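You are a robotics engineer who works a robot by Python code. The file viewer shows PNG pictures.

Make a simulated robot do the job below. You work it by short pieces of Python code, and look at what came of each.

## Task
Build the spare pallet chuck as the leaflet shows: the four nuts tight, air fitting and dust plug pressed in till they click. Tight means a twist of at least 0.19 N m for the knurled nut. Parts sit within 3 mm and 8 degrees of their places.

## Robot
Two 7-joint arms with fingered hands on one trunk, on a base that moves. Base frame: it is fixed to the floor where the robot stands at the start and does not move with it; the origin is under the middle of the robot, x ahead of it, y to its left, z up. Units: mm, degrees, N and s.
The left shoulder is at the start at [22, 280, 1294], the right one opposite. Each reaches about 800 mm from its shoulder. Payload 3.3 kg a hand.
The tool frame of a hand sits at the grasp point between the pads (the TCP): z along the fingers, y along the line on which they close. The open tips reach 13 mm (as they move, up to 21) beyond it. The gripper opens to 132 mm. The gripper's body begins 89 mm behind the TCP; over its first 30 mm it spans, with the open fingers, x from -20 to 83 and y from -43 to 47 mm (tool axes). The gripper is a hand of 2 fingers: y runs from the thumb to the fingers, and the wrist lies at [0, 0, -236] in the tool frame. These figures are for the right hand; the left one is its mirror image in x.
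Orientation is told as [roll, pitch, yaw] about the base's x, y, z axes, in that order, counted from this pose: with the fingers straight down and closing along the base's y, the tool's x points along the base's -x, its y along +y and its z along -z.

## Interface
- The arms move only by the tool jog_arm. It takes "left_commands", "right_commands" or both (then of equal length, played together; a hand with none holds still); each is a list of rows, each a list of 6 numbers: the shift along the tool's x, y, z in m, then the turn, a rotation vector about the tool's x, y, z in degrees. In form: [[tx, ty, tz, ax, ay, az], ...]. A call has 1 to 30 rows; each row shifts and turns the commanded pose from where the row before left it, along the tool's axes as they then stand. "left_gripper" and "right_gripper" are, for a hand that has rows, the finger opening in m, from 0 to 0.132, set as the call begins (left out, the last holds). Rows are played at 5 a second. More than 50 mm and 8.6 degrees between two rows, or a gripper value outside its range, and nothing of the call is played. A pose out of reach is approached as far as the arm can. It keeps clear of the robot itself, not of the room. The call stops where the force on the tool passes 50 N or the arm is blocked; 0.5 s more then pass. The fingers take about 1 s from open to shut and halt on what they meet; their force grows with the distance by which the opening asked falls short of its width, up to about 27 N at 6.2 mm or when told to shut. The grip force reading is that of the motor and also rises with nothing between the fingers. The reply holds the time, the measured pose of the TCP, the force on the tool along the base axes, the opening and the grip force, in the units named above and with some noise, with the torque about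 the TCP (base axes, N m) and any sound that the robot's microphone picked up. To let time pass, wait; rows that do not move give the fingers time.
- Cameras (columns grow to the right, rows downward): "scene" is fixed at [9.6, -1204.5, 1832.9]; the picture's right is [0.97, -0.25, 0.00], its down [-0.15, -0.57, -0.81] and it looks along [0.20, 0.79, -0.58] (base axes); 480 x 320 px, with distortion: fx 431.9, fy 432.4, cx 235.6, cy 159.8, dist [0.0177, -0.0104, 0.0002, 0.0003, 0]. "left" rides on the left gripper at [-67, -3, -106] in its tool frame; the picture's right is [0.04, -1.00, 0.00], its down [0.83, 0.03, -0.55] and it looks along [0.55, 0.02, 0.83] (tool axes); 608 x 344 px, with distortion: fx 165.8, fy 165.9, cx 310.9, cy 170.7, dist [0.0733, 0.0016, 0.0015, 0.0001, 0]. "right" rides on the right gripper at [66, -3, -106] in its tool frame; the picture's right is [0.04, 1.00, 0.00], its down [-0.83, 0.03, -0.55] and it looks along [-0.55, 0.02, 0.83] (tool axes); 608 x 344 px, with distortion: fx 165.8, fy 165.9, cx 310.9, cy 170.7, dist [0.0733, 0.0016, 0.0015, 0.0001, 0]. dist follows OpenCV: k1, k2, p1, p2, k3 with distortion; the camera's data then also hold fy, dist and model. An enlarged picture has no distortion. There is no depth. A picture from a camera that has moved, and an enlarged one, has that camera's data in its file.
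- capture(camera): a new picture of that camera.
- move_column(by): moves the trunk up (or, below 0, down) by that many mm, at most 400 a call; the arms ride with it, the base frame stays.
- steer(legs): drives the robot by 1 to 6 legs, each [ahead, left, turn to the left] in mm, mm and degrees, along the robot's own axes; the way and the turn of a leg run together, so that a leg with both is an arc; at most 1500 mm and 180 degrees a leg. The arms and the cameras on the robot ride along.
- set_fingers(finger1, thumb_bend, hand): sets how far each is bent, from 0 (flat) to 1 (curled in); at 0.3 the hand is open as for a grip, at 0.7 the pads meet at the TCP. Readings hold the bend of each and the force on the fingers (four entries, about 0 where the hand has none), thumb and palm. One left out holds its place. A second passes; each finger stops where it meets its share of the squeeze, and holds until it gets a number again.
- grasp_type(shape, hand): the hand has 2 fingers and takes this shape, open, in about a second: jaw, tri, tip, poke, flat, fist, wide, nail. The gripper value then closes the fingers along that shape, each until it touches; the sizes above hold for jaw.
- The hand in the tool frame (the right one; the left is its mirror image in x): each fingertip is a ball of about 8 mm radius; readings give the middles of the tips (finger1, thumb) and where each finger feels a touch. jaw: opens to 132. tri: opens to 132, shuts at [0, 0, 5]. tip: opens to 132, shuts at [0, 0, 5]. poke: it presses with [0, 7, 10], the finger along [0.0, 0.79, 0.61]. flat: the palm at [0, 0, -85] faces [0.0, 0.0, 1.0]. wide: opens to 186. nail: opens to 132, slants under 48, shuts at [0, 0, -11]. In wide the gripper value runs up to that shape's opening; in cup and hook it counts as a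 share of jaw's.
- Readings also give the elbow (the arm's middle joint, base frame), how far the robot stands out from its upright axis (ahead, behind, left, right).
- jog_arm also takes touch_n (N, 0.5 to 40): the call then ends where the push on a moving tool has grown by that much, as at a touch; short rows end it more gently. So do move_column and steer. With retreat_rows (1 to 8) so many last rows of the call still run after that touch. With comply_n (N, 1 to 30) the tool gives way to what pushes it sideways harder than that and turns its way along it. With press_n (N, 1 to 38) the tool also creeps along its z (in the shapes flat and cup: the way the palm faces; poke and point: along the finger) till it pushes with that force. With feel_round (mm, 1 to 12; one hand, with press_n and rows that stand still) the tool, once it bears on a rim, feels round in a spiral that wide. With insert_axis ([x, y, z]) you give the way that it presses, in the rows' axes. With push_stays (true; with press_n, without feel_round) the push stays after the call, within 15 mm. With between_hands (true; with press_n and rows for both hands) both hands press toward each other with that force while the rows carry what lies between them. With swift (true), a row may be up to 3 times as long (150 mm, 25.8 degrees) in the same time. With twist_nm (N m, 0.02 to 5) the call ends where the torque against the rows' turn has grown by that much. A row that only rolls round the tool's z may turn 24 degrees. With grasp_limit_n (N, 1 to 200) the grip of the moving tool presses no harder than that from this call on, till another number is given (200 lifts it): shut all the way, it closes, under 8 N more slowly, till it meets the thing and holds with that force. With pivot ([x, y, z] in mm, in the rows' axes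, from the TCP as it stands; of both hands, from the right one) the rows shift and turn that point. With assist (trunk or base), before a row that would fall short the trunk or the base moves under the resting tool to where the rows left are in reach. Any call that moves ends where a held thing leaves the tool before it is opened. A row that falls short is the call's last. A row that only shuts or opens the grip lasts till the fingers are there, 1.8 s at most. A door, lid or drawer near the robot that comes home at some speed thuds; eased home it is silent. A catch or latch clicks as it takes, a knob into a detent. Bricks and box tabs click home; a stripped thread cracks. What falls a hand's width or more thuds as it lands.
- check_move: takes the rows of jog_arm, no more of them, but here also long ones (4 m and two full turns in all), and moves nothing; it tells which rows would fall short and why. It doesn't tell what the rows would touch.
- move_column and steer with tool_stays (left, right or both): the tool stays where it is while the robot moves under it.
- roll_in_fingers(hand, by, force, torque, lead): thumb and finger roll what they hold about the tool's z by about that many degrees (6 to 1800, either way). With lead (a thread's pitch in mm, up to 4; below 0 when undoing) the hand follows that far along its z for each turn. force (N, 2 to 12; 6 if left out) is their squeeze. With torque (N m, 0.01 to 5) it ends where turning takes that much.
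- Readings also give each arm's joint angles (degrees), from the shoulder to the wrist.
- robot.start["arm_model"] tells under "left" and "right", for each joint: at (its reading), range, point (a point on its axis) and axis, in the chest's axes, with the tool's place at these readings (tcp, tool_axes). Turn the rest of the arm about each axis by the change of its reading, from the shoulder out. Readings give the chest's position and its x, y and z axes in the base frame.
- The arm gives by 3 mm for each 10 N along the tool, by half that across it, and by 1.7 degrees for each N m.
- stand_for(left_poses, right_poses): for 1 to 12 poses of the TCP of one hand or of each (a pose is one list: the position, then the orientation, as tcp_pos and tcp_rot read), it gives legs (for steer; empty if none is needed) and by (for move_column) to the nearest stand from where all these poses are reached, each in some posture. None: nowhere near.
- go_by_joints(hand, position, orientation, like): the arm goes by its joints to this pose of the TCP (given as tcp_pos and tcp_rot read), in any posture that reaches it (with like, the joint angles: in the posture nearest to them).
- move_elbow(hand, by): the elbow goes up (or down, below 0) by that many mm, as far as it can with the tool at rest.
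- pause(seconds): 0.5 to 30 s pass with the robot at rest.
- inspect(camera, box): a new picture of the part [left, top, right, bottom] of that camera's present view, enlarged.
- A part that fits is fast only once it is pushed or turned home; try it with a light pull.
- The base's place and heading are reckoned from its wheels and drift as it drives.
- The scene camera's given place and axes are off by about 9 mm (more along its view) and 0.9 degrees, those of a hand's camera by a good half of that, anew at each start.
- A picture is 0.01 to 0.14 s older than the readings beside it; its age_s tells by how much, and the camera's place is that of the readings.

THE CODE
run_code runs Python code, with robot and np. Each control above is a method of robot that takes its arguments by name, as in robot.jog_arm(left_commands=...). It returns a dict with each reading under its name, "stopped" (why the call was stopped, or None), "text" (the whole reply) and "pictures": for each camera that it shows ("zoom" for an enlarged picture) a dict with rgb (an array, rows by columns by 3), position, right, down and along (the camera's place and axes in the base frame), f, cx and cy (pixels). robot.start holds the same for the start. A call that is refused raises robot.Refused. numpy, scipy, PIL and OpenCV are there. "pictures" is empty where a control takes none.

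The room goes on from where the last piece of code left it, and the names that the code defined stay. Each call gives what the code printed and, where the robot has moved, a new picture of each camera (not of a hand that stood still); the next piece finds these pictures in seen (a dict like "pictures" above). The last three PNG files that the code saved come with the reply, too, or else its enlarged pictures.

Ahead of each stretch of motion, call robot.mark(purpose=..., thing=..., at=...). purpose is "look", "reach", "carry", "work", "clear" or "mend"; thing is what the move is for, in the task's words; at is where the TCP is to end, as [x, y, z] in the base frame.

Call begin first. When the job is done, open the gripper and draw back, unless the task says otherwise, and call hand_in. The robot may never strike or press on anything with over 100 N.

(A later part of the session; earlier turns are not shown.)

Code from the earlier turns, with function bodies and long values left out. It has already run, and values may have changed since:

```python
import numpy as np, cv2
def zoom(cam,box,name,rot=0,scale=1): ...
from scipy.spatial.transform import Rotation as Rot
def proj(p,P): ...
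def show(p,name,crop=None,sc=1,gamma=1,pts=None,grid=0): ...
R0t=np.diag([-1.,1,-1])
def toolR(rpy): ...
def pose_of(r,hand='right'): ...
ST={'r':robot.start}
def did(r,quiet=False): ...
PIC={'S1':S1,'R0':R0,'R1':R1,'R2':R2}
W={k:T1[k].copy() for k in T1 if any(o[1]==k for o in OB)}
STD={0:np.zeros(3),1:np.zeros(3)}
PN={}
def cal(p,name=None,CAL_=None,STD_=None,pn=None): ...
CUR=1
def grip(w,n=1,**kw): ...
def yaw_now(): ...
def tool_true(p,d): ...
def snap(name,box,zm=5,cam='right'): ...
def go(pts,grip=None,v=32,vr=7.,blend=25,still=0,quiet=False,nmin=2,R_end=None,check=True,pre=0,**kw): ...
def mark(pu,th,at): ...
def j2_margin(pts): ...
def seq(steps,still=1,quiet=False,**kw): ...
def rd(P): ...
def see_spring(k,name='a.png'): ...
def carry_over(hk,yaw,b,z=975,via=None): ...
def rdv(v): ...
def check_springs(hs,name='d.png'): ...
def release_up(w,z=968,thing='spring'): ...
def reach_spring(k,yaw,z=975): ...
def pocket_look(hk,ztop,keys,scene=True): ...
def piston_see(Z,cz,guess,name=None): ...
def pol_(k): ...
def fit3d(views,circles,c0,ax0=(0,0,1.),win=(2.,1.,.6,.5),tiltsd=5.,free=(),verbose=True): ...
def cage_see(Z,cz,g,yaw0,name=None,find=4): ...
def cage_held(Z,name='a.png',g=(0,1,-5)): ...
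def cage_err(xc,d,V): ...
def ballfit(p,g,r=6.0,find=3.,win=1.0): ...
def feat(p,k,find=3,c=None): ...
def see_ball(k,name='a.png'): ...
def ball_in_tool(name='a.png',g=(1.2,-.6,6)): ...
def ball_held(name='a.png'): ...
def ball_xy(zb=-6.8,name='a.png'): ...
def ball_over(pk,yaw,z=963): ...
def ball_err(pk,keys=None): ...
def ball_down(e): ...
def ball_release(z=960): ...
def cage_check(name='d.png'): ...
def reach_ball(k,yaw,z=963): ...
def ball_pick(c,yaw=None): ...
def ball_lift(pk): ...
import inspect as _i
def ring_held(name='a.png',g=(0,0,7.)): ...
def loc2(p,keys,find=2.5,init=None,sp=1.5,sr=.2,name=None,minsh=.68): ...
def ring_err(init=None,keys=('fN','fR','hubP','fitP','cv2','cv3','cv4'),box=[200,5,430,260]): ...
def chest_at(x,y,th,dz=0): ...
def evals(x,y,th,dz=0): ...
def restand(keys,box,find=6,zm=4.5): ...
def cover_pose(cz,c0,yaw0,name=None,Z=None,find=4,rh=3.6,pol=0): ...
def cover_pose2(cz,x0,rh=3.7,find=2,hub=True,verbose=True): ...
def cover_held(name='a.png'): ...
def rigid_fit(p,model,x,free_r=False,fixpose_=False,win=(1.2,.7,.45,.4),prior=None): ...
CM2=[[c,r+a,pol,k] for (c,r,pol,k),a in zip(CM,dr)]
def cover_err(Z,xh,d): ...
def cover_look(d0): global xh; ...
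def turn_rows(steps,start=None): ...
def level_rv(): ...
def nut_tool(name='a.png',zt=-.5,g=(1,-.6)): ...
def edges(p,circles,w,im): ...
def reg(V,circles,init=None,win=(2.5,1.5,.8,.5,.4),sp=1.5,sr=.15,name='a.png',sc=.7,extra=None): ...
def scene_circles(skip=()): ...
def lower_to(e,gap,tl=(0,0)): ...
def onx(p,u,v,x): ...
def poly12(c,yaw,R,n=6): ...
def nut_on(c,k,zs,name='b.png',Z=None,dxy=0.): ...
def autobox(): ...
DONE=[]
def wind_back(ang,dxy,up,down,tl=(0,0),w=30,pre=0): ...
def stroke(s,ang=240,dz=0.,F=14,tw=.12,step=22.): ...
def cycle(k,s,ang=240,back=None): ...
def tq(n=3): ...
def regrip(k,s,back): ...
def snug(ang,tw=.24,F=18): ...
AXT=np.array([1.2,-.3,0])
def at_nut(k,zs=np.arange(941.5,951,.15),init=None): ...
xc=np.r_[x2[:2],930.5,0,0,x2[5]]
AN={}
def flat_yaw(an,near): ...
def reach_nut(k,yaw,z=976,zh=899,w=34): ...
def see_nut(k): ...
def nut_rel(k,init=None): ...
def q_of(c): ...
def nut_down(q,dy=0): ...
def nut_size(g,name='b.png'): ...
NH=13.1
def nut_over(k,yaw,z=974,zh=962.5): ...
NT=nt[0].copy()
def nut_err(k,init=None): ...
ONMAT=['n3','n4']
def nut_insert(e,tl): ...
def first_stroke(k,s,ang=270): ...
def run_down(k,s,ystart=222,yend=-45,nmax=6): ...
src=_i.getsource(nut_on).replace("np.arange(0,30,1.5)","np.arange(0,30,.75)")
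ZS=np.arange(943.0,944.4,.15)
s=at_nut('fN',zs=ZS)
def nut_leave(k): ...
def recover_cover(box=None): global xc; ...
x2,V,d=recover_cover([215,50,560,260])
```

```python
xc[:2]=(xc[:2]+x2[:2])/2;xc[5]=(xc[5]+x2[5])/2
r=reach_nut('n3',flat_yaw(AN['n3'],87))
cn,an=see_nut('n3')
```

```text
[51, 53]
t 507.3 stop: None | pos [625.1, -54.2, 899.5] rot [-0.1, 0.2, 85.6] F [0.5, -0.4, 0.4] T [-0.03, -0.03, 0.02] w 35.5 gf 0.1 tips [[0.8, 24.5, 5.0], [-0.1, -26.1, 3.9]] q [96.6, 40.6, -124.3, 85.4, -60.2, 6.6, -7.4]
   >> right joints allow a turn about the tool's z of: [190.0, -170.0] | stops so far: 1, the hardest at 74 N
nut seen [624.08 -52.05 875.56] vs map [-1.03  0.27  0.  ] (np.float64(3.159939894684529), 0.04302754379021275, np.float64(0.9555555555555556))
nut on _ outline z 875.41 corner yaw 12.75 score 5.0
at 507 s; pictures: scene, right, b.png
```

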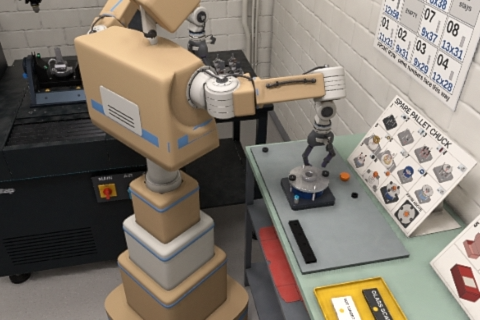

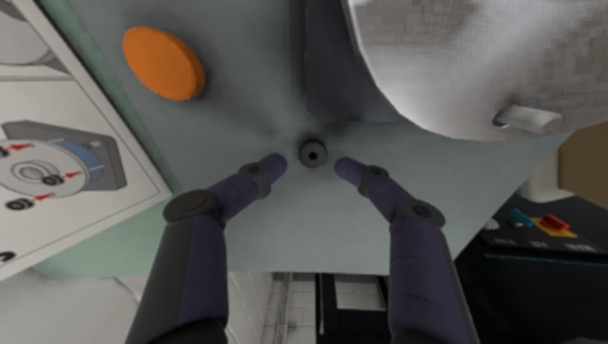

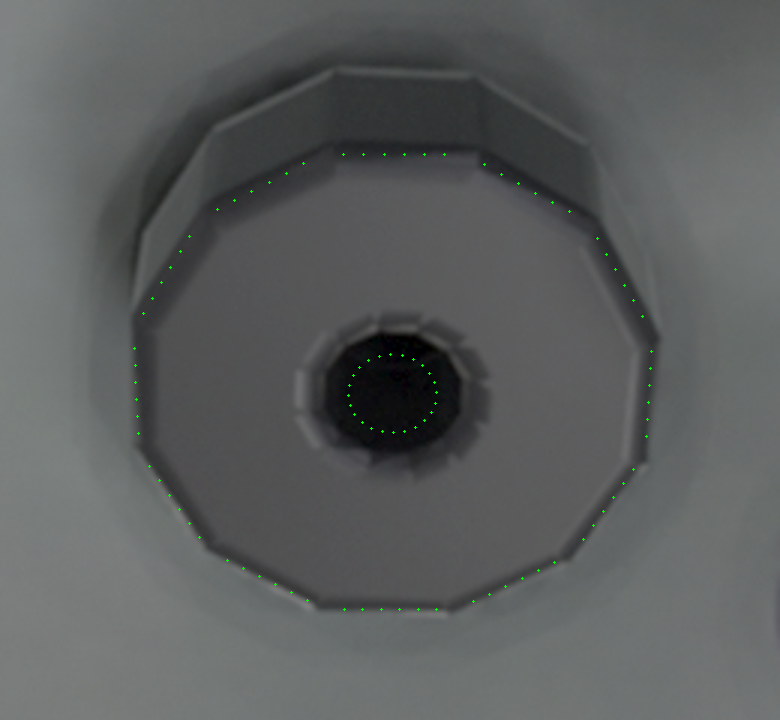

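```python
def nut_take(cn,an):
    global NT
    r=nut_down(q_of(cn),flat_yaw(an,yaw_now())-yaw_now());assert not r['stopped'] or abs(r['right_tcp_pos'][2]-876.5)<1.6
    nt=nut_tool('a.png',zt=-1.0);q=nt[0]-AXT
    if abs(q[0])>.9 or abs(q[1])>1.6:
        r=did(robot.jog_arm(right_commands=[[-q[0]/1000,q[1]/1000,0,0,0,0]]));nt=nut_tool('a.png',zt=-1.0)
    r=grip(0,1,grasp_limit_n=8);print(r['right_finger forces'],r.get('right_touch'));assert 17<r['right_gripper_width']<26
    nt=nut_tool('b.png',zt=-1.0);NT=nt[0].copy()
nut_take(cn,an)
ONMAT=['n4']
r=nut_over('fL',222)
nt=nut_tool('b.png',zt=-1.0);NT=nt[0].copy()
e,tl,V,d=nut_err('fL')
```

```text
[ -1.41   0.98 -22.94]
t 508.8 stop: None | pos [623.7, -53.1, 876.8] rot [0.0, -0.2, 87.5] F [0.9, -0.1, -0.1] T [0.03, -0.02, 0.0] w 35.5 gf 0.0 tips [[0.8, 24.5, 5.0], [-0.1, -26.1, 3.9]] q [92.6, 40.0, -123.7, 83.1, -57.8, 5.2, -10.4]
   >> right joints allow a turn about the tool's z of: [190.0, -170.0] | stops so far: 1, the hardest at 74 N
[0.0, 0.0, 0.0, 0.0, 0.0, 0.0] None
hole [ 0.83 -0.66 -1.  ] 3.17 0.99 poly [ 4.01 15.    0.1 ]
t 510.2 stop: None | pos [624.0, -52.9, 876.4] rot [0.0, -0.2, 87.5] F [-0.5, -0.3, 0.4] T [0.02, 0.01, -0.03] w 21.0 gf 7.8 tips [[0.5, 18.4, 4.3], [-0.4, -17.5, 3.6]] q [92.5, 39.9, -123.7, 82.9, -57.7, 5.3, -10.5]
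   >> right joints allow a turn about the tool's z of: [190.0, -170.0] | stops so far: 1, the hardest at 74 N
[6.7, 0.0, 0.0, 0.0, 6.8, 0.0] [[-0.2, 11.3, 4.8], [0.3, -11.4, 3.7]]
hole [ 0.83  0.27 -1.  ] 3.18 1.0 poly [ 3.77 13.5   0.1 ]
[54, 52, 40, 40]
t 514.6 stop: None | pos [553.2, -95.6, 962.8] rot [-0.1, -0.2, -137.9] F [-0.3, 0.7, -1.0] T [0.01, -0.01, -0.02] w 20.7 gf 7.8 tips [[0.5, 18.4, 4.3], [-0.4, -17.5, 3.6]] q [111.9, 53.4, -127.1, 116.3, -67.0, 2.8, -129.7]
   >> right joints allow a turn about the tool's z of: [300.0, -40.0] | stops so far: 1, the hardest at 74 N
[6.6, 0.0, 0.1, 0.0, 6.6, 0.0]
hole [ 0.77  0.57 -1.  ] 3.2 0.96 poly [ 4.69 13.5   0.1 ]
reg [ 1.07  0.03  1.67 -0.13 -0.2  -0.03] [(0, 36, 36), (1, 23, 23), (2, 12, 27), (3, 19, 24), (4, 34, 37), (5, 4, 6), (6, 3, 4), (9, 7, 11), (10, 40, 40)]
nut bottom - stud tip [ 1.1  -0.79  4.78] tool tilt [-0.01  0.1 ] true-read [ 0.84 -0.03 -1.52]
at 515 s; pictures: scene, right, b.png, a.png
```

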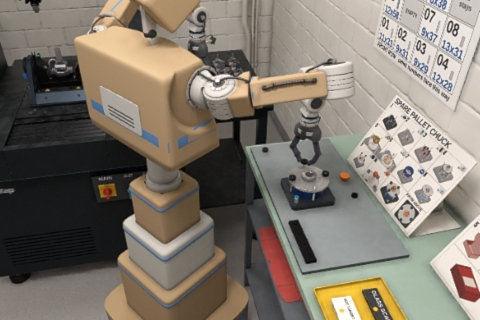

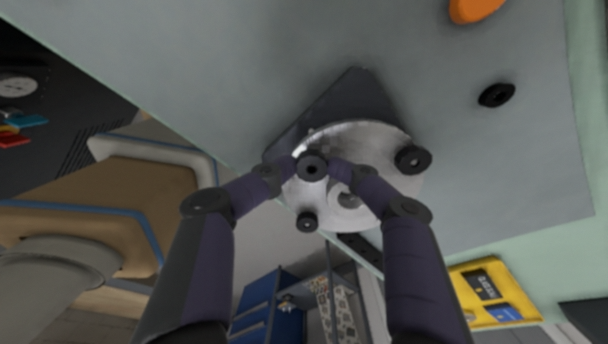

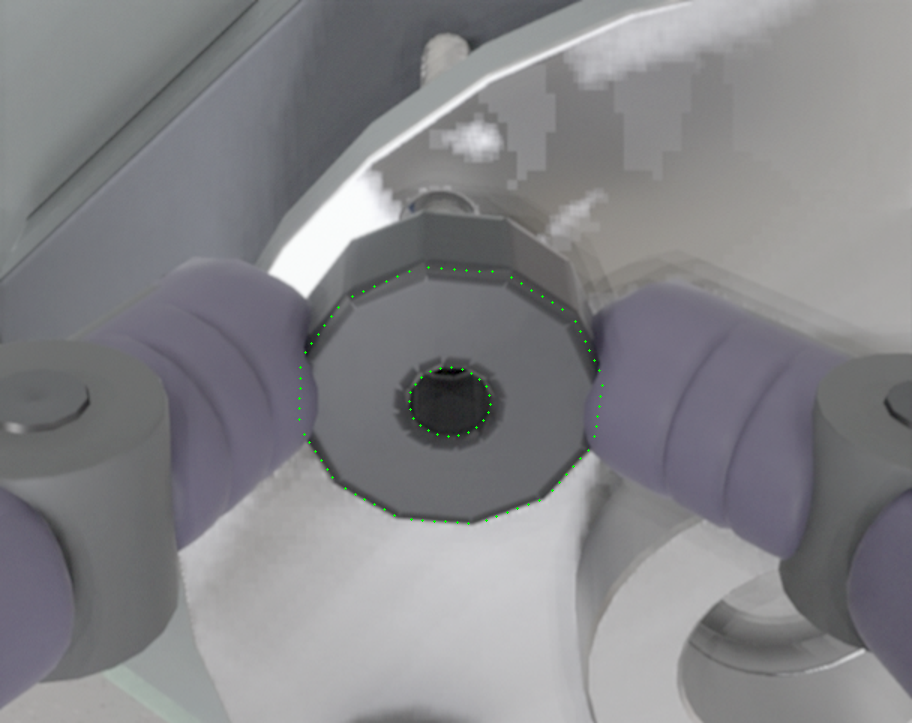

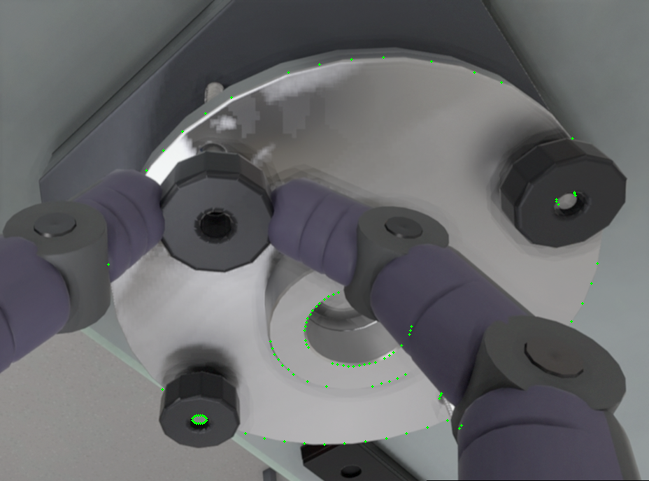

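```python
r=nut_insert(e,tl)
s=at_nut('fL')
assert r['stopped'] and 947.3<s['zn']<948.9 and s['z']<950.5
r=first_stroke('fL',s)
s=at_nut('fL')
```

```text
t 517.7 stop: stopped in row 13 (right hand): the force on the tool changed by as much as was asked; the commanded pose now lies on the row's line, as far along as the tool got | pos [552.2, -95.4, 950.6] rot [-0.1, -0.2, -138.0] F [2.0, -1.2, -0.3] T [-0.05, 0.02, -0.03] w 20.2 gf 8.2 tips [[0.5, 18.4, 4.3], [-0.4, -17.5, 3.6]] q [109.6, 53.0, -127.3, 115.7, -65.5, 1.1, -129.8]
   >> right joints allow a turn about the tool's z of: [300.0, -40.0] | stops so far: 1, the hardest at 74 N | stopped in row 13 (right hand): the force on the tool changed by as much as was asked; the commanded pose now lies on the row's line, as far along as the tool got
sank 12.2 [8.1, 0.0, 0.0, 0.0, 5.9, 0.1] [[0.5, 12.4, 5.0], [0.1, -11.3, 3.3]]
reg [ 1.51  0.06  1.52 -0.16  0.11  0.1 ] [(0, 34, 34), (1, 22, 22), (2, 34, 38), (3, 23, 30), (4, 28, 28), (5, 1, 1)]
stud tip seen [1.69 0.18] 0.44
nut on _ outline z 948.55 corner yaw 25.5 score 5.12
axis - stud [-0.87  0.01] TCP z 949.2 yaw -137.8 off flats 1.7 tilt [ 0.2  -0.15]
pivot [0.53 0.73 0.  ]
t 521.4 stop: None | pos [552.0, -96.5, 949.6] rot [-0.1, -0.2, -47.9] F [0.2, -2.0, 2.1] T [0.01, -0.01, 0.04] w 19.3 gf 9.7 tips [[0.6, 17.0, 3.8], [-0.1, -17.8, 4.9]] q [90.4, 57.4, -99.2, 113.6, -81.7, -3.8, 136.9]
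   >> right joints allow a turn about the tool's z of: [30.0, -310.0] | stops so far: 1, the hardest at 74 N
turned 269.9 [9.0, 0.0, 0.1, 0.0, 9.6, 0.1] [[-0.7, 12.2, 3.7], [0.3, -12.1, 4.9]]
reg [ 0.27 -0.3   1.86 -0.09  0.12  0.28] [(0, 45, 45), (1, 24, 24), (2, 44, 47), (3, 4, 15), (4, 38, 38), (5, 2, 3), (7, 38, 38)]
stud tip seen [ 0.47 -0.35] 0.9
nut on _ outline z 947.2 corner yaw 26.25 score 7.23
axis - stud [ 0.13 -0.33] TCP z 947.79 yaw -47.6 off flats 1.2 tilt [0.19 0.33]
at 521 s; pictures: scene, right, a.png, b.png
```

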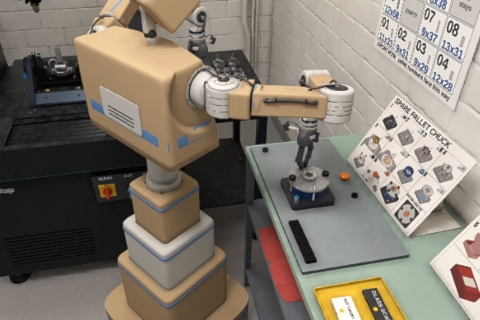

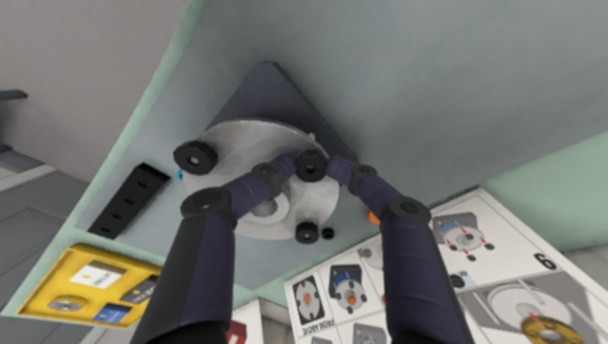

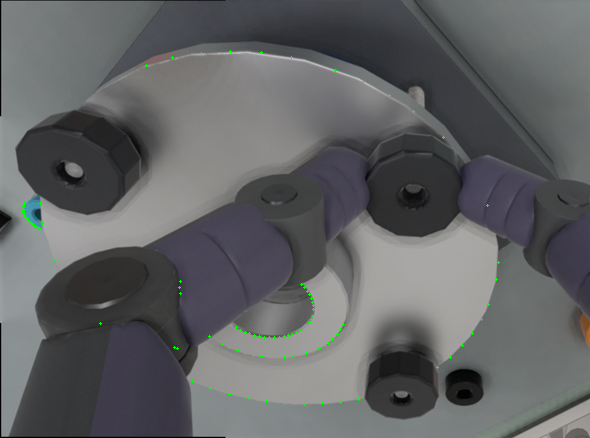

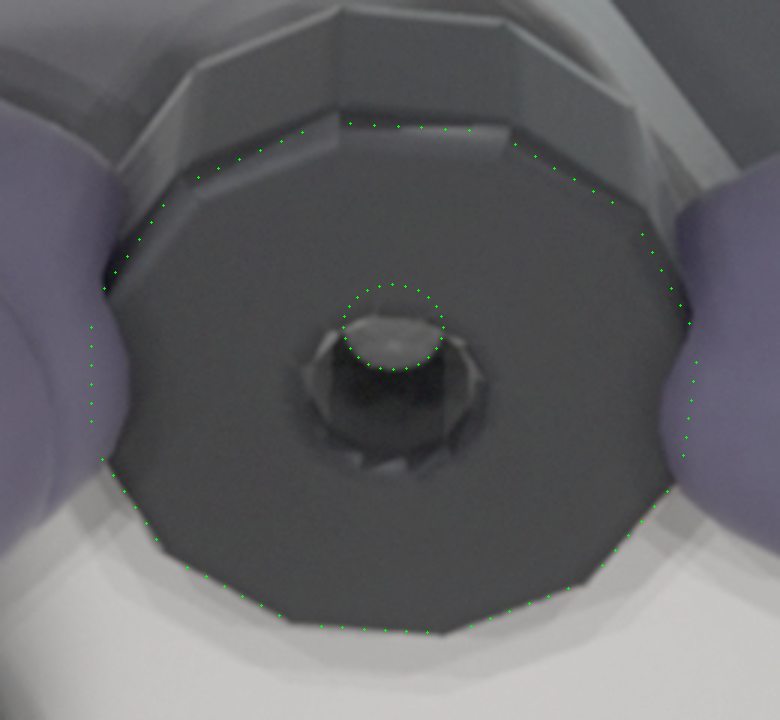

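```python
_sc=scene_circles
def scene_circles(skip=()):
    return _sc(skip)+[(np.r_[W['f'+j][:2],943.6],12.18,1,'far',.2) for j in DONE]+[(W['f'+j],2.03,-1,'far',.1) for j in DONE]
s=at_nut('fL')
r,s=run_down('fL',s)
```

```text
17), (12, 12, 18)]
stud tip seen [0.4  0.03] 0.9
nut on _ outline z 947.2 corner yaw 25.5 score 7.39
axis - stud [ 0.15 -0.33] TCP z 947.76 yaw -47.6 off flats 1.9 tilt [0.18 0.45]
t 526.1 stop: None | pos [552.1, -96.3, 950.0] rot [-0.3, 0.1, -139.7] F [0.3, 0.1, -0.4] T [-0.02, -0.01, 0.01] w 29.1 gf 0.1 tips [[0.2, 23.2, 4.9], [0.0, -23.5, 5.0]] q [110.2, 53.2, -128.0, 115.7, -64.9, 1.1, -128.4]
   >> right joints allow a turn about the tool's z of: [300.0, -40.0] | stops so far: 1, the hardest at 74 N
[0.0, 0.1, 0.0, 0.0, 0.1, 0.0]
reg [ 0.85 -0.74  1.14 -0.12 -0.15  0.14] [(0, 29, 29), (1, 21, 21), (2, 24, 34), (3, 30, 34), (4, 42, 42), (5, 5, 7), (9, 32, 45), (10, 60, 60), (11, 4, 7), (12, 10, 18)]
stud tip seen [ 0.01 -0.42] 0.81
nut on _ outline z 947.35 corner yaw 24.75 score 7.72
axis - stud [-0.53  0.21] TCP z 948.5 yaw -139.4 off flats 0.9 tilt [ 0.   -0.34]
== stroke 0 ang 266 left about 1350 slow False
t 529.9 stop: None | pos [551.7, -96.6, 949.1] rot [0.0, 0.1, -45.6] F [-1.7, -1.4, 0.1] T [-0.02, -0.01, 0.02] w 19.8 gf 13.0 tips [[0.1, 17.2, 5.2], [0.0, -16.3, 4.3]] q [99.8, 56.1, -113.1, 114.5, -73.8, -1.6, 135.6]
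   >> right joints allow a turn about the tool's z of: [40.0, -310.0] | stops so far: 1, the hardest at 74 N
turned 265.9 [10.4, 0.0, 0.0, 0.0, 13.0, 0.0] [[-0.9, 11.6, 4.7], [0.6, -12.4, 4.0]]
reg [ 0.59 -0.76  1.73  0.05  0.14  0.48] [(0, 47, 47), (1, 17, 17), (2, 44, 47), (3, 2, 3), (4, 33, 34), (5, 1, 3), (7, 39, 39), (9, 59, 59), (10, 55, 55), (11, 2, 15), (12, 11, 19)]
stud tip seen [0.5 0. ] 1.0
nut on _ outline z 946.45 corner yaw 28.5 score 7.18
axis - stud [-0.1  -0.37] TCP z 947.29 yaw -45.1 off flats 1.4 tilt [0.3  0.24]
t 534.5 stop: None | pos [552.9, -96.4, 950.3] rot [-0.2, 0.3, -136.4] F [-0.1, -0.9, 0.9] T [0.03, 0.0, 0.0] w 29.6 gf 0.1 tips [[0.2, 22.4, 5.2], [-0.1, -24.2, 5.1]] q [109.2, 53.4, -127.4, 115.6, -65.0, 0.5, -132.0]
   >> right joints allow a turn about the tool's z of: [300.0, -40.0] | stops so far: 1, the hardest at 74 N
[0.0, 0.0, 0.0, 0.0, 0.0, 0.0]
reg [ 0.75 -0.13  1.17 -0.18 -0.15  0.09] [(0, 32, 32), (1, 20, 20), (2, 39, 41), (3, 43, 50), (4, 42, 43), (5, 7, 14), (6, 7, 20), (9, 15, 15), (10, 60, 60), (11, 2, 3), (12, 19, 19)]
stud tip seen [-0.   -0.51] 0.94
nut on _ outline z 946.6 corner yaw 29.25 score 7.04
axis - stud [ 0.01 -0.05] TCP z 949.04 yaw -136.1 off flats -0.3 tilt [-0.26 -0.43]
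== stroke 1 ang 269 left about 1080 slow False
t 538.2 stop: None | pos [550.6, -96.0, 948.6] rot [0.1, 0.1, -45.8] F [-2.6, -0.9, -0.1] T [-0.01, 0.05, 0.03] w 17.2 gf 13.3 tips [[0.6, 17.8, 4.5], [0.3, -16.9, 5.7]] q [99.7, 56.3, -113.2, 114.6, -73.6, -1.8, 135.7]
   >> right joints allow a turn about the tool's z of: [40.0, -310.0] | stops so far: 1, the hardest at 74 N
turned 269.4 [11.6, 0.0, 0.1, 0.1, 13.2, 0.0] [[-1.1, 12.6, 4.6], [1.4, -11.9, 5.3]]
reg [0.7  0.02 2.38 0.04 0.02 0.52] [(0, 48, 48), (1, 19, 19), (2, 46, 48), (3, 1, 3), (4, 34, 34), (5, 0, 4), (7, 38, 39), (9, 52, 52), (10, 55, 55), (11, 3, 8), (12, 13, 19)]
stud tip seen [ 0.6 -0.1] 1.0
nut on _ outline z 945.7 corner yaw 29.25 score 7.01
axis - stud [-0.32 -0.1 ] TCP z 946.68 yaw -45.2 off flats 0.5 tilt [0.17 0.1 ]
t 542.7 stop: None | pos [552.5, -95.7, 949.6] rot [-0.2, 0.6, -136.0] F [-0.1, -0.6, 0.0] T [0.0, 0.04, 0.0] w 29.8 gf 0.1 tips [[0.4, 22.8, 5.0], [0.2, -24.8, 5.0]] q [108.9, 53.8, -127.1, 115.7, -65.1, 0.0, -132.6]
   >> right joints allow a turn about the tool's z of: [300.0, -40.0] | stops so far: 1, the hardest at 74 N
[0.0, 0.0, 0.1, 0.0, 0.1, 0.1]
reg [ 1.7  -0.28  1.06 -0.23 -0.22  0.14] [(0, 33, 33), (1, 22, 22), (2, 42, 44), (3, 45, 52), (4, 43, 43), (5, 11, 15), (6, 10, 27), (9, 19, 19), (10, 60, 60), (11, 2, 5), (12, 19, 19)]
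stud tip seen [-0.08 -0.52] 1.0
nut on _ outline z 945.85 corner yaw 29.25 score 7.14
axis - stud [0.67 0.11] TCP z 948.29 yaw -135.6 off flats 0.1 tilt [-0.53 -0.65]
== stroke 2 ang 269 left about 810 slow False
t 546.5 stop: None | pos [552.6, -95.3, 948.4] rot [0.4, 0.1, -45.7] F [-2.4, -0.3, -0.3] T [-0.02, -0.01, 0.09] w 18.2 gf 12.9 tips [[-0.4, 16.8, 4.7], [0.0, -16.9, 5.0]] q [98.4, 56.6, -112.3, 114.5, -73.5, -2.8, 135.4]
   >> right joints allow a turn about the tool's z of: [40.0, -310.0] | stops so far: 1, the hardest at 74 N
turned 269.7 [11.4, 0.0, 0.0, 0.1, 13.1, 0.1] [[-0.9, 11.9, 5.5], [0.8, -11.7, 4.7]]
reg [-1.13 -0.92  2.23  0.03  0.13  0.45] [(0, 44, 44), (1, 17, 17), (2, 45, 49), (3, 1, 4), (4, 35, 35), (7, 39, 39), (9, 59, 59), (10, 55, 55), (11, 2, 17), (12, 10, 19)]
stud tip seen [ 0.51 -0.01] 1.0
nut on _ outline z 944.95 corner yaw 29.25 score 7.05
axis - stud [-0.29 -0.37] TCP z 946.05 yaw -45.3 off flats 0.5 tilt [ 0.01 -0.07]
t 551.0 stop: None | pos [552.6, -94.4, 947.3] rot [-0.2, 0.3, -135.9] F [0.0, 0.3, -0.3] T [-0.01, 0.01, 0.02] w 28.4 gf 0.1 tips [[-0.2, 22.9, 4.6], [0.2, -23.1, 5.1]] q [106.5, 53.8, -125.0, 115.0, -65.9, -0.7, -132.9]
   >> right joints allow a turn about the tool's z of: [310.0, -40.0] | stops so far: 1, the hardest at 74 N
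[0.0, 0.0, 0.0, 0.0, 0.0, 0.0]
reg [ 1.54  0.91  1.63 -0.17 -0.18  0.  ] [(0, 30, 30), (1, 18, 18), (2, 38, 41), (3, 49, 52), (4, 45, 45), (5, 5, 10), (6, 7, 11), (9, 12, 12), (10, 60, 60), (11, 2, 4), (12, 19, 19)]
stud tip seen [ 0.05 -0.57] 0.99
nut on _ outline z 945.1 corner yaw 0.0 score 6.87
axis - stud [-0.51  0.6 ] TCP z 946.23 yaw -135.7 off flats -0.7 tilt [-0.3  -0.38]
== stroke 3 ang 269 left about 540 slow False
t 555.6 stop: None | pos [552.4, -96.4, 947.0] rot [0.3, 0.0, -45.2] F [-3.0, 0.3, -0.3] T [0.04, 0.0, -0.01] w 18.5 gf 13.0 tips [[-0.3, 17.0, 5.3], [0.0, -17.1, 4.0]] q [98.2, 56.7, -111.5, 114.6, -74.3, -2.6, 135.0]
   >> right joints allow a turn about the tool's z of: [40.0, -310.0] | stops so far: 1, the hardest at 74 N
turned 269.3 [11.1, 0.0, 0.1, 0.0, 12.6, 0.1] [[-0.5, 11.3, 5.8], [1.3, -10.9, 3.7]]
reg [-0.29 -0.43  0.92  0.03  0.17  0.26] [(0, 46, 46), (1, 14, 14), (2, 45, 49), (3, 1, 3), (4, 35, 35), (5, 0, 2), (7, 39, 40), (9, 57, 57), (10, 54, 54), (11, 1, 16), (12, 11, 18)]
stud tip seen [ 0.41 -0.01] 1.0
nut on _ outline z 944.2 corner yaw 29.25 score 6.51
axis - stud [-0.08 -0.7 ] TCP z 946.03 yaw -44.9 off flats 0.8 tilt [-0.04  0.02]
t 560.2 stop: None | pos [551.9, -94.8, 948.1] rot [-0.5, 0.6, -136.6] F [0.3, 0.3, -0.6] T [0.0, -0.01, -0.02] w 28.2 gf 0.1 tips [[0.9, 23.5, 5.8], [-0.2, -22.9, 5.1]] q [107.9, 54.3, -125.8, 115.5, -65.5, 0.0, -132.6]
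   >> right joints allow a turn about the tool's z of: [310.0, -40.0] | stops so far: 1, the hardest at 74 N
[0.0, 0.1, 0.0, 0.0, 0.0, 0.0]
reg [ 2.08  0.17  1.56 -0.1  -0.12  0.16] [(0, 30, 30), (1, 20, 20), (2, 40, 42), (3, 41, 48), (4, 41, 42), (5, 3, 10), (6, 6, 7), (9, 12, 12), (10, 59, 59), (11, 2, 4), (12, 18, 19)]
stud tip seen [ 0.1  -0.55] 1.0
nut on _ outline z 944.2 corner yaw 0.0 score 6.33
axis - stud [-0.63  0.29] TCP z 946.75 yaw -136.3 off flats -1.3 tilt [-0.17 -0.84]
== stroke 4 ang 269 left about 216 slow True
t 565.4 stop: stopped in row 23 (right hand): the torque grew by the amount asked; the commanded pose is now the measured one | pos [552.7, -96.1, 946.8] rot [0.6, 0.1, -12.5] F [0.1, -1.4, 0.0] T [-0.01, -0.02, 0.14] w 11.3 gf 15.1 tips [[0.1, 14.0, 5.2], [0.3, -14.6, 4.1]] q [99.3, 56.6, -113.6, 114.3, -72.6, -2.4, 101.7]
   >> right joints allow a turn about the tool's z of: [70.0, -280.0] | stops so far: 1, the hardest at 74 N | stopped in row 23 (right hand): the torque grew by the amount asked; the commanded pose is now the measured one
turned 235.9 [15.0, 0.0, 0.0, 0.0, 16.7, 0.1] [[-0.3, 12.5, 5.2], [1.8, -12.1, 5.2]]
reg [-1.27  0.79  1.13 -0.24 -0.11  0.38] [(0, 52, 52), (1, 18, 18), (2, 25, 27), (3, 31, 39), (4, 29, 31), (5, 14, 16), (6, 7, 10), (7, 30, 33), (9, 15, 15), (10, 35, 35), (11, 3, 6), (12, 4, 7)]
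stud tip seen [ 1.17 -0.11] 1.0
nut on _ outline z 943.6 corner yaw 11.25 score 4.82
axis - stud [ 0.89 -0.36] TCP z 946.01 yaw -12.0 off flats -8.2 tilt [ 0.22 -0.53]
at 565 s; pictures: scene, right, a.png, b.png
```

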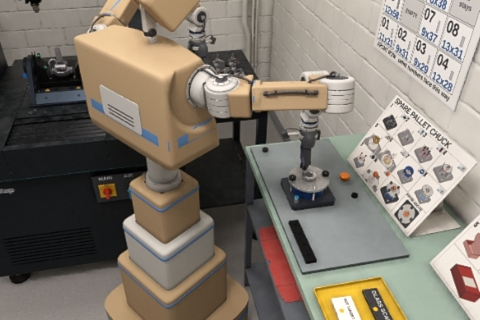

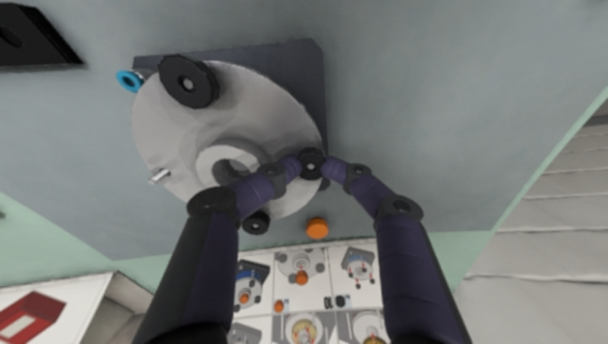

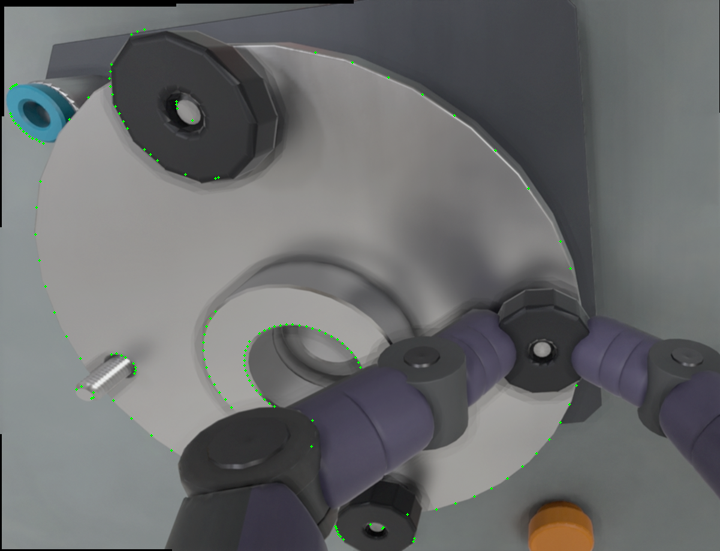

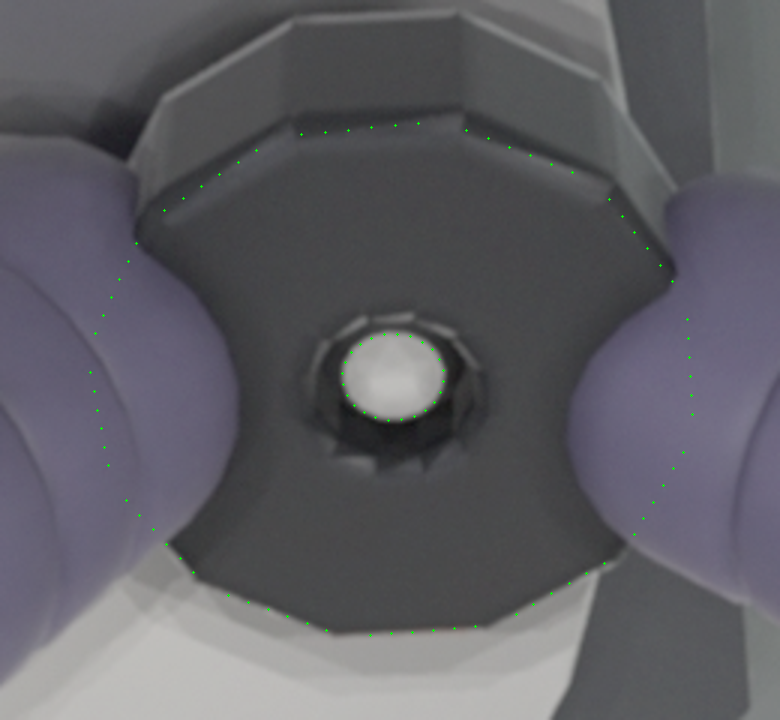

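```python
r=snug(8,tw=.22,F=20);T=tq(2);print(ST['r']['right_gripper_width'],ST['r']['right_finger forces']);s=at_nut('fL',zs=ZS)
zoom('scene',[290,150,330,190],'c.png',scale=1.6)
```

```text
t 567.3 stop: None | pos [552.5, -96.3, 946.6] rot [0.6, -0.1, -20.2] F [2.8, -1.4, 0.4] T [0.02, -0.03, 0.32] w 11.4 gf 20.3 tips [[0.1, 14.0, 5.2], [0.3, -14.6, 4.1]] q [98.7, 56.8, -112.7, 114.7, -73.1, -3.0, 109.8]
   >> right joints allow a turn about the tool's z of: [60.0, -280.0] | stops so far: 1, the hardest at 74 N
turned 7.7 [21.5, 0.0, 0.1, 0.1, 23.9, 0.0] [[-0.3, 12.5, 4.5], [0.7, -12.4, 3.7]]
torque z [0.31 0.33] mean [ 0.04 -0.02  0.32] force [ 2.29 -1.32  0.01]
11.4 [21.5, 0.0, 0.0, 0.0, 23.8, 0.0]
reg [-1.16  0.52  1.3  -0.07 -0.13  0.26] [(0, 52, 52), (1, 24, 24), (2, 15, 20), (3, 27, 30), (4, 16, 17), (5, 10, 16), (6, 9, 13), (7, 26, 26), (9, 23, 23), (10, 30, 30), (11, 2, 2), (12, 3, 5)]
stud tip seen [ 1.05 -0.23] 1.0
nut on _ outline z 943.6 corner yaw 5.25 score 5.05
axis - stud [ 0.66 -0.58] TCP z 945.72 yaw -19.8 off flats -10.0 tilt [-0.22 -0.51]
at 568 s; pictures: scene, right, a.png, b.png, c.png
```

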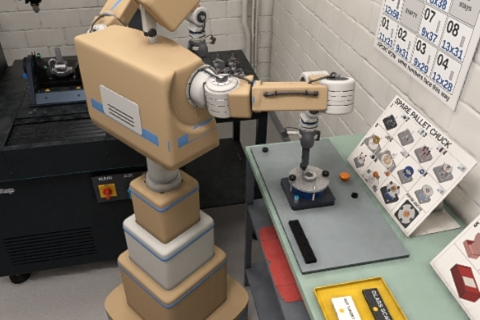

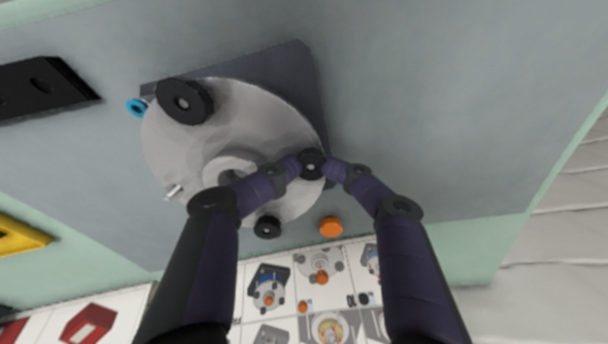

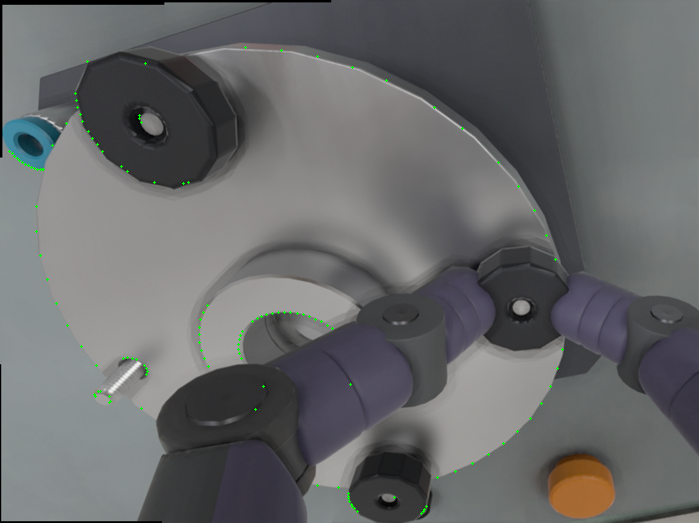

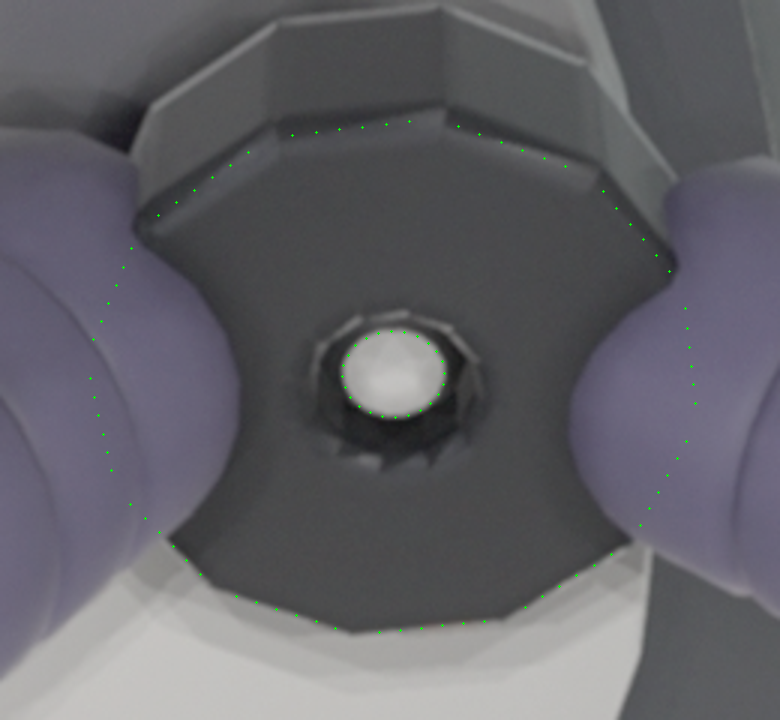

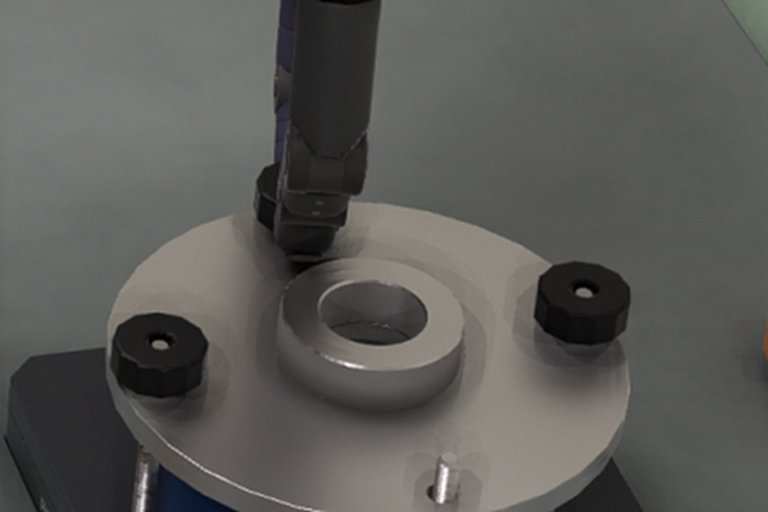

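```python
DONE.append('L');p,_=pose_of(ST['r']);mark('clear','knurled nut',[p[0],p[1],975])
r=seq([(0,0,0),(0,0,0),(0,0,3),(0,0,7),(0,0,9),(0,0,7),(0,0,3)],still=0,right_gripper=.0255)
c=cal(PIC['R11'],None,pn=PN['R11']);AN['n4']=nut_on(c,'n4',np.arange(874,875.2,.15),name=None)[1]
y4=flat_yaw(AN['n4'],75);print(y4)
r=reach_nut('n4',y4)
cn,an=see_nut('n4')
```

```text
t 570.8 stop: None | pos [552.8, -96.4, 977.2] rot [0.8, 0.0, -20.7] F [-1.0, 1.5, -0.5] T [0.0, 0.01, 0.0] w 24.9 gf 0.0 tips [[-0.7, 21.0, 5.9], [0.2, -21.6, 5.4]] q [106.5, 57.0, -115.4, 117.3, -74.8, 1.7, 112.4]
   >> right joints allow a turn about the tool's z of: [60.0, -280.0] | stops so far: 1, the hardest at 74 N
nut on n4 outline z 874.6 corner yaw 4.5 score 4.54
79.5
[84, 86]
t 574.6 stop: None | pos [488.0, 124.1, 898.8] rot [0.0, 0.5, 79.6] F [-0.6, 0.1, -0.1] T [0.0, -0.01, 0.0] w 32.4 gf 0.0 tips [[-0.2, 25.4, 6.2], [0.3, -26.1, 5.0]] q [94.7, 8.1, -122.0, 85.6, -59.2, 6.5, 31.5]
   >> right joints allow a turn about the tool's z of: [150.0, -210.0] | stops so far: 1, the hardest at 74 N
nut seen [487.97 125.04 875.56] vs map [-0.91  0.14  0.  ] (np.float64(3.1840194556825048), 0.046828973842007175, np.float64(0.9666666666666667))
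nut on _ outline z 875.71 corner yaw 5.25 score 5.53
at 575 s; pictures: scene, right, b.png
```

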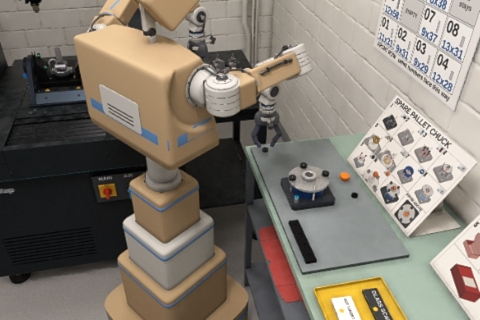

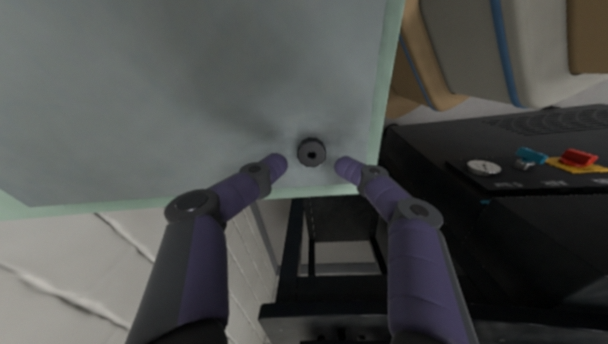

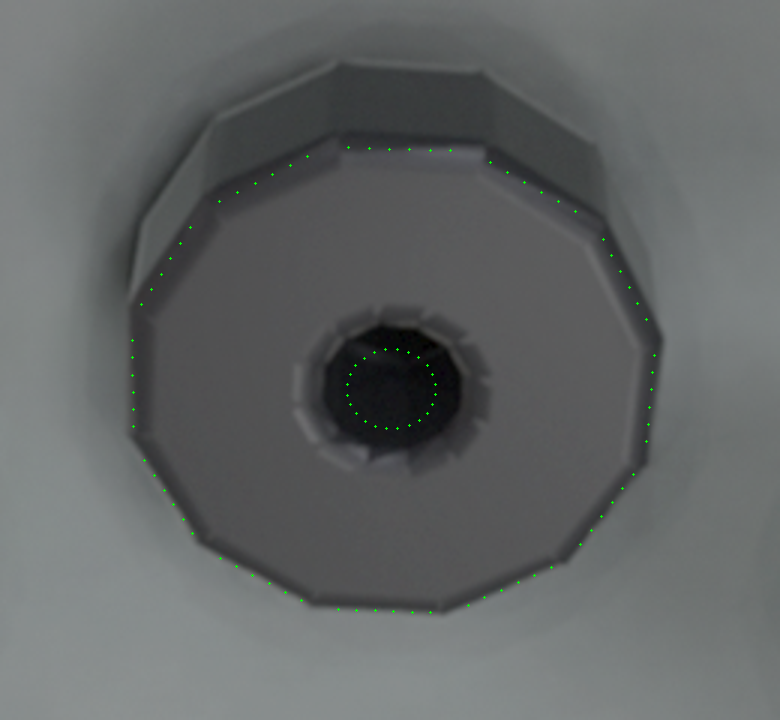

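```python
nut_take(cn,an);ONMAT=[]
p,R=pose_of(ST['r']);y0=yaw_now();T=rd(W['fR'])-toolR([0,0,222])@(R0t@np.r_[NT[:2],0]);mark('carry','knurled nut',[T[0],T[1],949.5])
pts=[(p[0],p[1],p[2]+22,y0),(p[0]+8,p[1]-45,976,y0+35),(T[0],T[1]+54,976,222)];mg=j2_margin(pts);print(mg);assert min(mg)>=14
r=go(pts,blend=[8,35],v=26,vr=8,still=0);print(r['right_finger forces'])
h=np.radians(r['robot x, y, heading'][2])
r=did(robot.steer(legs=[[-54*np.sin(h),-54*np.cos(h),0]]));print(r['robot x, y, heading'],r['right_finger forces'])
old=STD[CUR].copy();CUR=max(STD)+1;STD[CUR]=old
nt=nut_tool('b.png',zt=-1.0);NT=nt[0].copy()
V=snap(None,autobox(),5);d=reg(V,scene_circles(('F','N','L')),win=(6,4,2.5,1.5,.8,.5,.4),sp=4,sr=.25)
t,R=tool_true(V,d);print('true-read',t-V['tcp'][0],np.degrees(Rot.from_matrix(R@V['tcp'][1].T).as_rotvec()))
```

```text
[ -0.54  -0.18 -22.23]
t 576.1 stop: None | pos [487.8, 124.6, 876.5] rot [0.0, -0.1, 80.0] F [0.0, 1.1, 2.0] T [-0.02, 0.03, -0.03] w 32.7 gf 0.2 tips [[0.4, 23.9, 5.0], [0.3, -26.1, 5.0]] q [93.7, 7.2, -125.2, 84.6, -55.5, 6.0, 31.4]
   >> right joints allow a turn about the tool's z of: [160.0, -210.0] | stops so far: 1, the hardest at 74 N
[1.6, 0.0, 0.0, 0.0, 0.0, 0.1] [[1.4, 23.5, 15.0], None]
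hole [ 0.78  0.5  -1.  ] 3.17 0.92 poly [ 4.35 13.5   0.2 ]
t 577.2 stop: None | pos [487.4, 124.4, 876.0] rot [0.1, 0.0, 80.0] F [-1.4, 0.6, 1.9] T [-0.02, 0.01, -0.04] w 21.8 gf 7.7 tips [[-0.2, 18.8, 4.7], [0.0, -16.5, 4.1]] q [93.6, 7.3, -125.2, 84.5, -55.4, 6.2, 31.2]
   >> right joints allow a turn about the tool's z of: [150.0, -210.0] | stops so far: 1, the hardest at 74 N
[6.8, 0.1, 0.0, 0.0, 5.2, 0.0] [[-0.7, 14.6, 8.4], [0.5, -10.8, 4.2]]
hole [ 1.28  1.32 -1.  ] 3.19 0.96 poly [ 4.23 12.    0.2 ]
[86, 75, 27]
t 582.6 stop: None | pos [548.3, -159.3, 975.3] rot [-0.2, 0.3, -137.5] F [0.8, -0.2, -0.4] T [-0.02, 0.01, -0.02] w 20.6 gf 7.9 tips [[-0.2, 18.8, 4.7], [0.0, -16.5, 4.1]] q [119.2, 67.5, -129.6, 122.5, -73.2, 2.0, -137.7]
   >> right joints allow a turn about the tool's z of: [310.0, -30.0] | stops so far: 1, the hardest at 74 N
[6.4, 0.0, 0.0, 0.0, 6.4, 0.0]
t 583.7 stop: None | pos [547.7, -208.9, 975.5] rot [0.0, 0.2, -137.6] F [0.4, 0.6, 0.0] T [-0.05, 0.0, -0.01] w 20.6 gf 7.7 tips [[-0.2, 18.8, 4.7], [0.0, -16.5, 4.1]] q [119.1, 66.9, -129.5, 122.5, -73.1, 2.1, -137.2]
   >> stops so far: 1, the hardest at 74 N
[79.2, -28.5, 32.8] [6.5, 0.0, 0.0, 0.0, 6.6, 0.1]
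hole [ 1.1  1.  -1. ] 3.19 0.86 poly [4.43 7.5  0.1 ]
reg [-0.16 -1.27  0.87  0.15 -0.45  0.25] [(0, 37, 37), (2, 56, 60), (3, 24, 36), (4, 33, 43), (5, 14, 17), (6, 4, 10), (7, 8, 10), (8, 32, 32), (9, 54, 54), (10, 21, 21), (11, 11, 15), (12, 16, 19), (13, 18, 18)]
true-read [ 1.38  1.22 -1.26] [-0.28 -0.06  0.6 ]
at 584 s; pictures: scene, right, left, b.png, a.png
```

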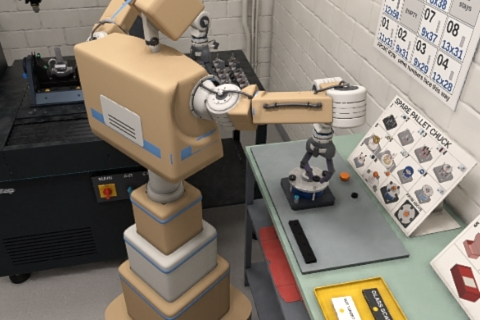

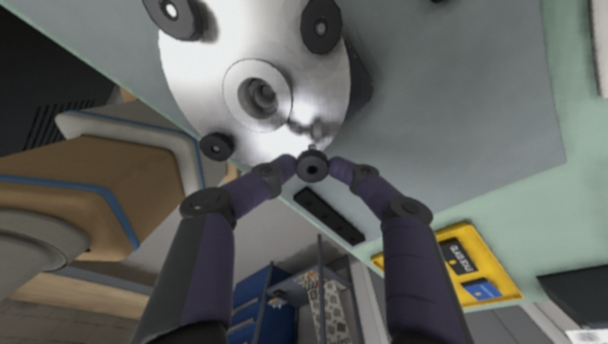

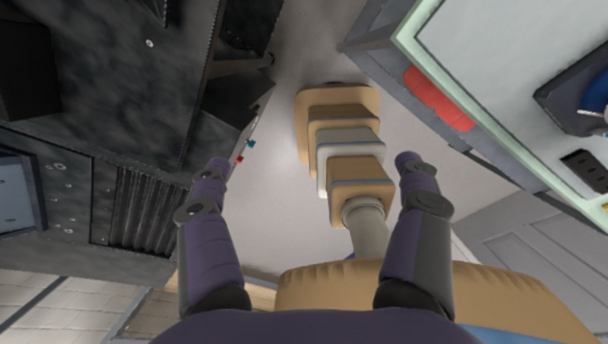

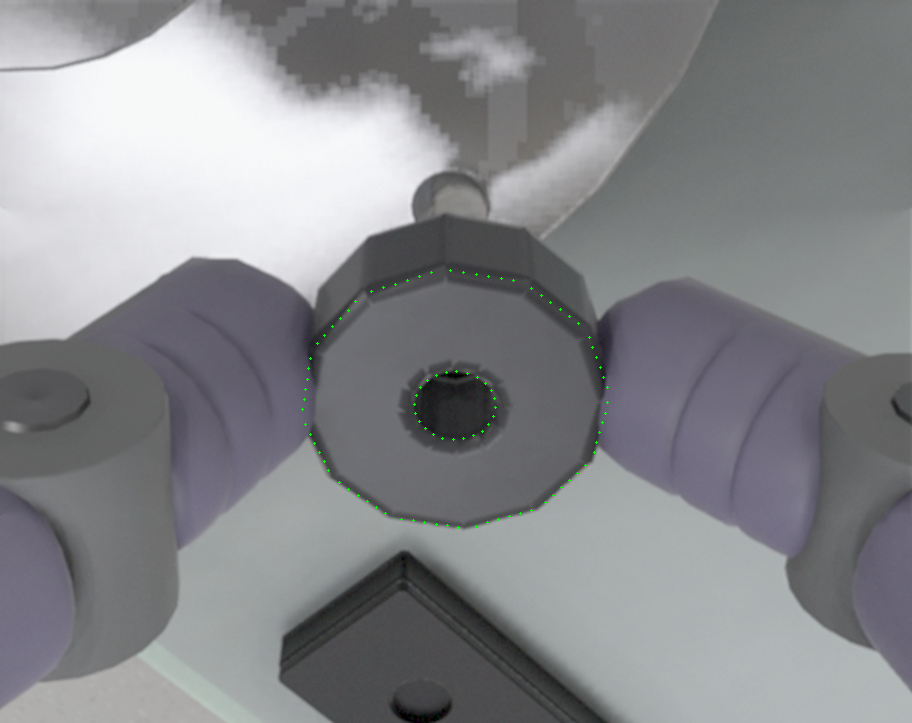

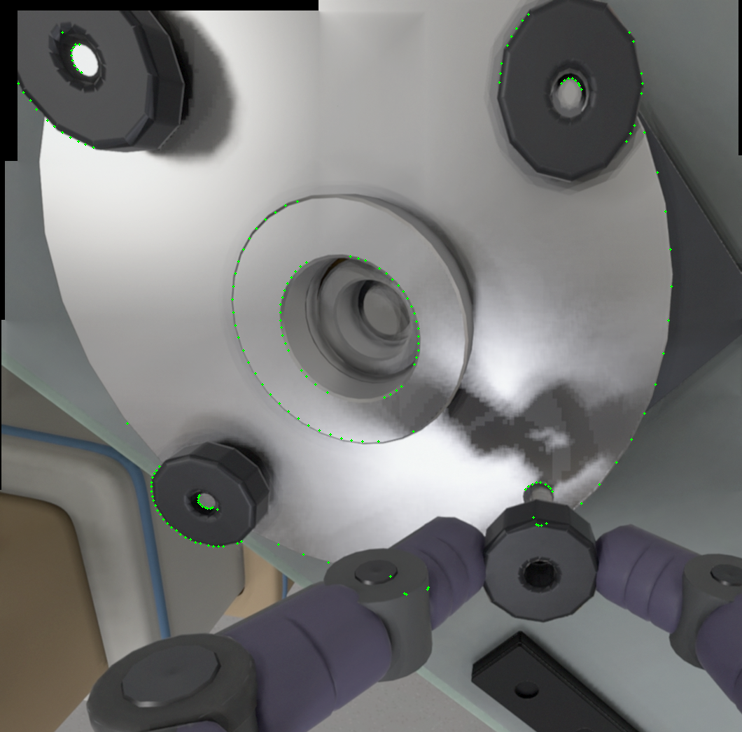

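```python
NT=np.array([.8,1.0,-.5]);Rr=R@R0t;e=t+Rr@(NT-[0,0,NH])-W['fR'];tl=np.degrees(Rr[:2,2]);print(e,tl)
r=lower_to(e,4.0,tl*.6)
V=snap(None,autobox(),5);d=reg(V,scene_circles(('F','N','L','R')),init=d);t,R=tool_true(V,d);Rr=R@R0t;e=t+Rr@(NT-[0,0,NH])-W['fR'];tl=np.degrees(Rr[:2,2]);print(e,tl)
nt=nut_tool('b.png',zt=-.5)
```

```text
[ 2.29  2.87 18.24] [-0.21  0.14]
t 584.9 stop: None | pos [546.2, -215.8, 959.3] rot [-0.2, 0.4, -137.7] F [-0.6, -0.7, -0.9] T [-0.06, -0.02, 0.0] w 20.9 gf 7.8 tips [[-0.2, 18.8, 4.7], [0.0, -16.5, 4.1]] q [116.7, 67.7, -130.2, 122.3, -71.2, -0.2, -138.2]
   >> right joints allow a turn about the tool's z of: [310.0, -30.0] | stops so far: 1, the hardest at 74 N
reg [-0.74  0.34  0.14 -0.16 -0.26  0.32] [(0, 47, 47), (2, 38, 51), (3, 25, 36), (4, 25, 39), (5, 7, 7), (6, 11, 11), (7, 54, 54), (8, 15, 15), (9, 8, 8), (10, 14, 19)]
[-0.15 -3.48  3.19] [-0.3 -0.5]
hole [ 1.02  1.53 -0.5 ] 3.18 0.98 poly [3.95 4.5  0.1 ]
at 585 s; pictures: scene, right, left, a.png, b.png
```

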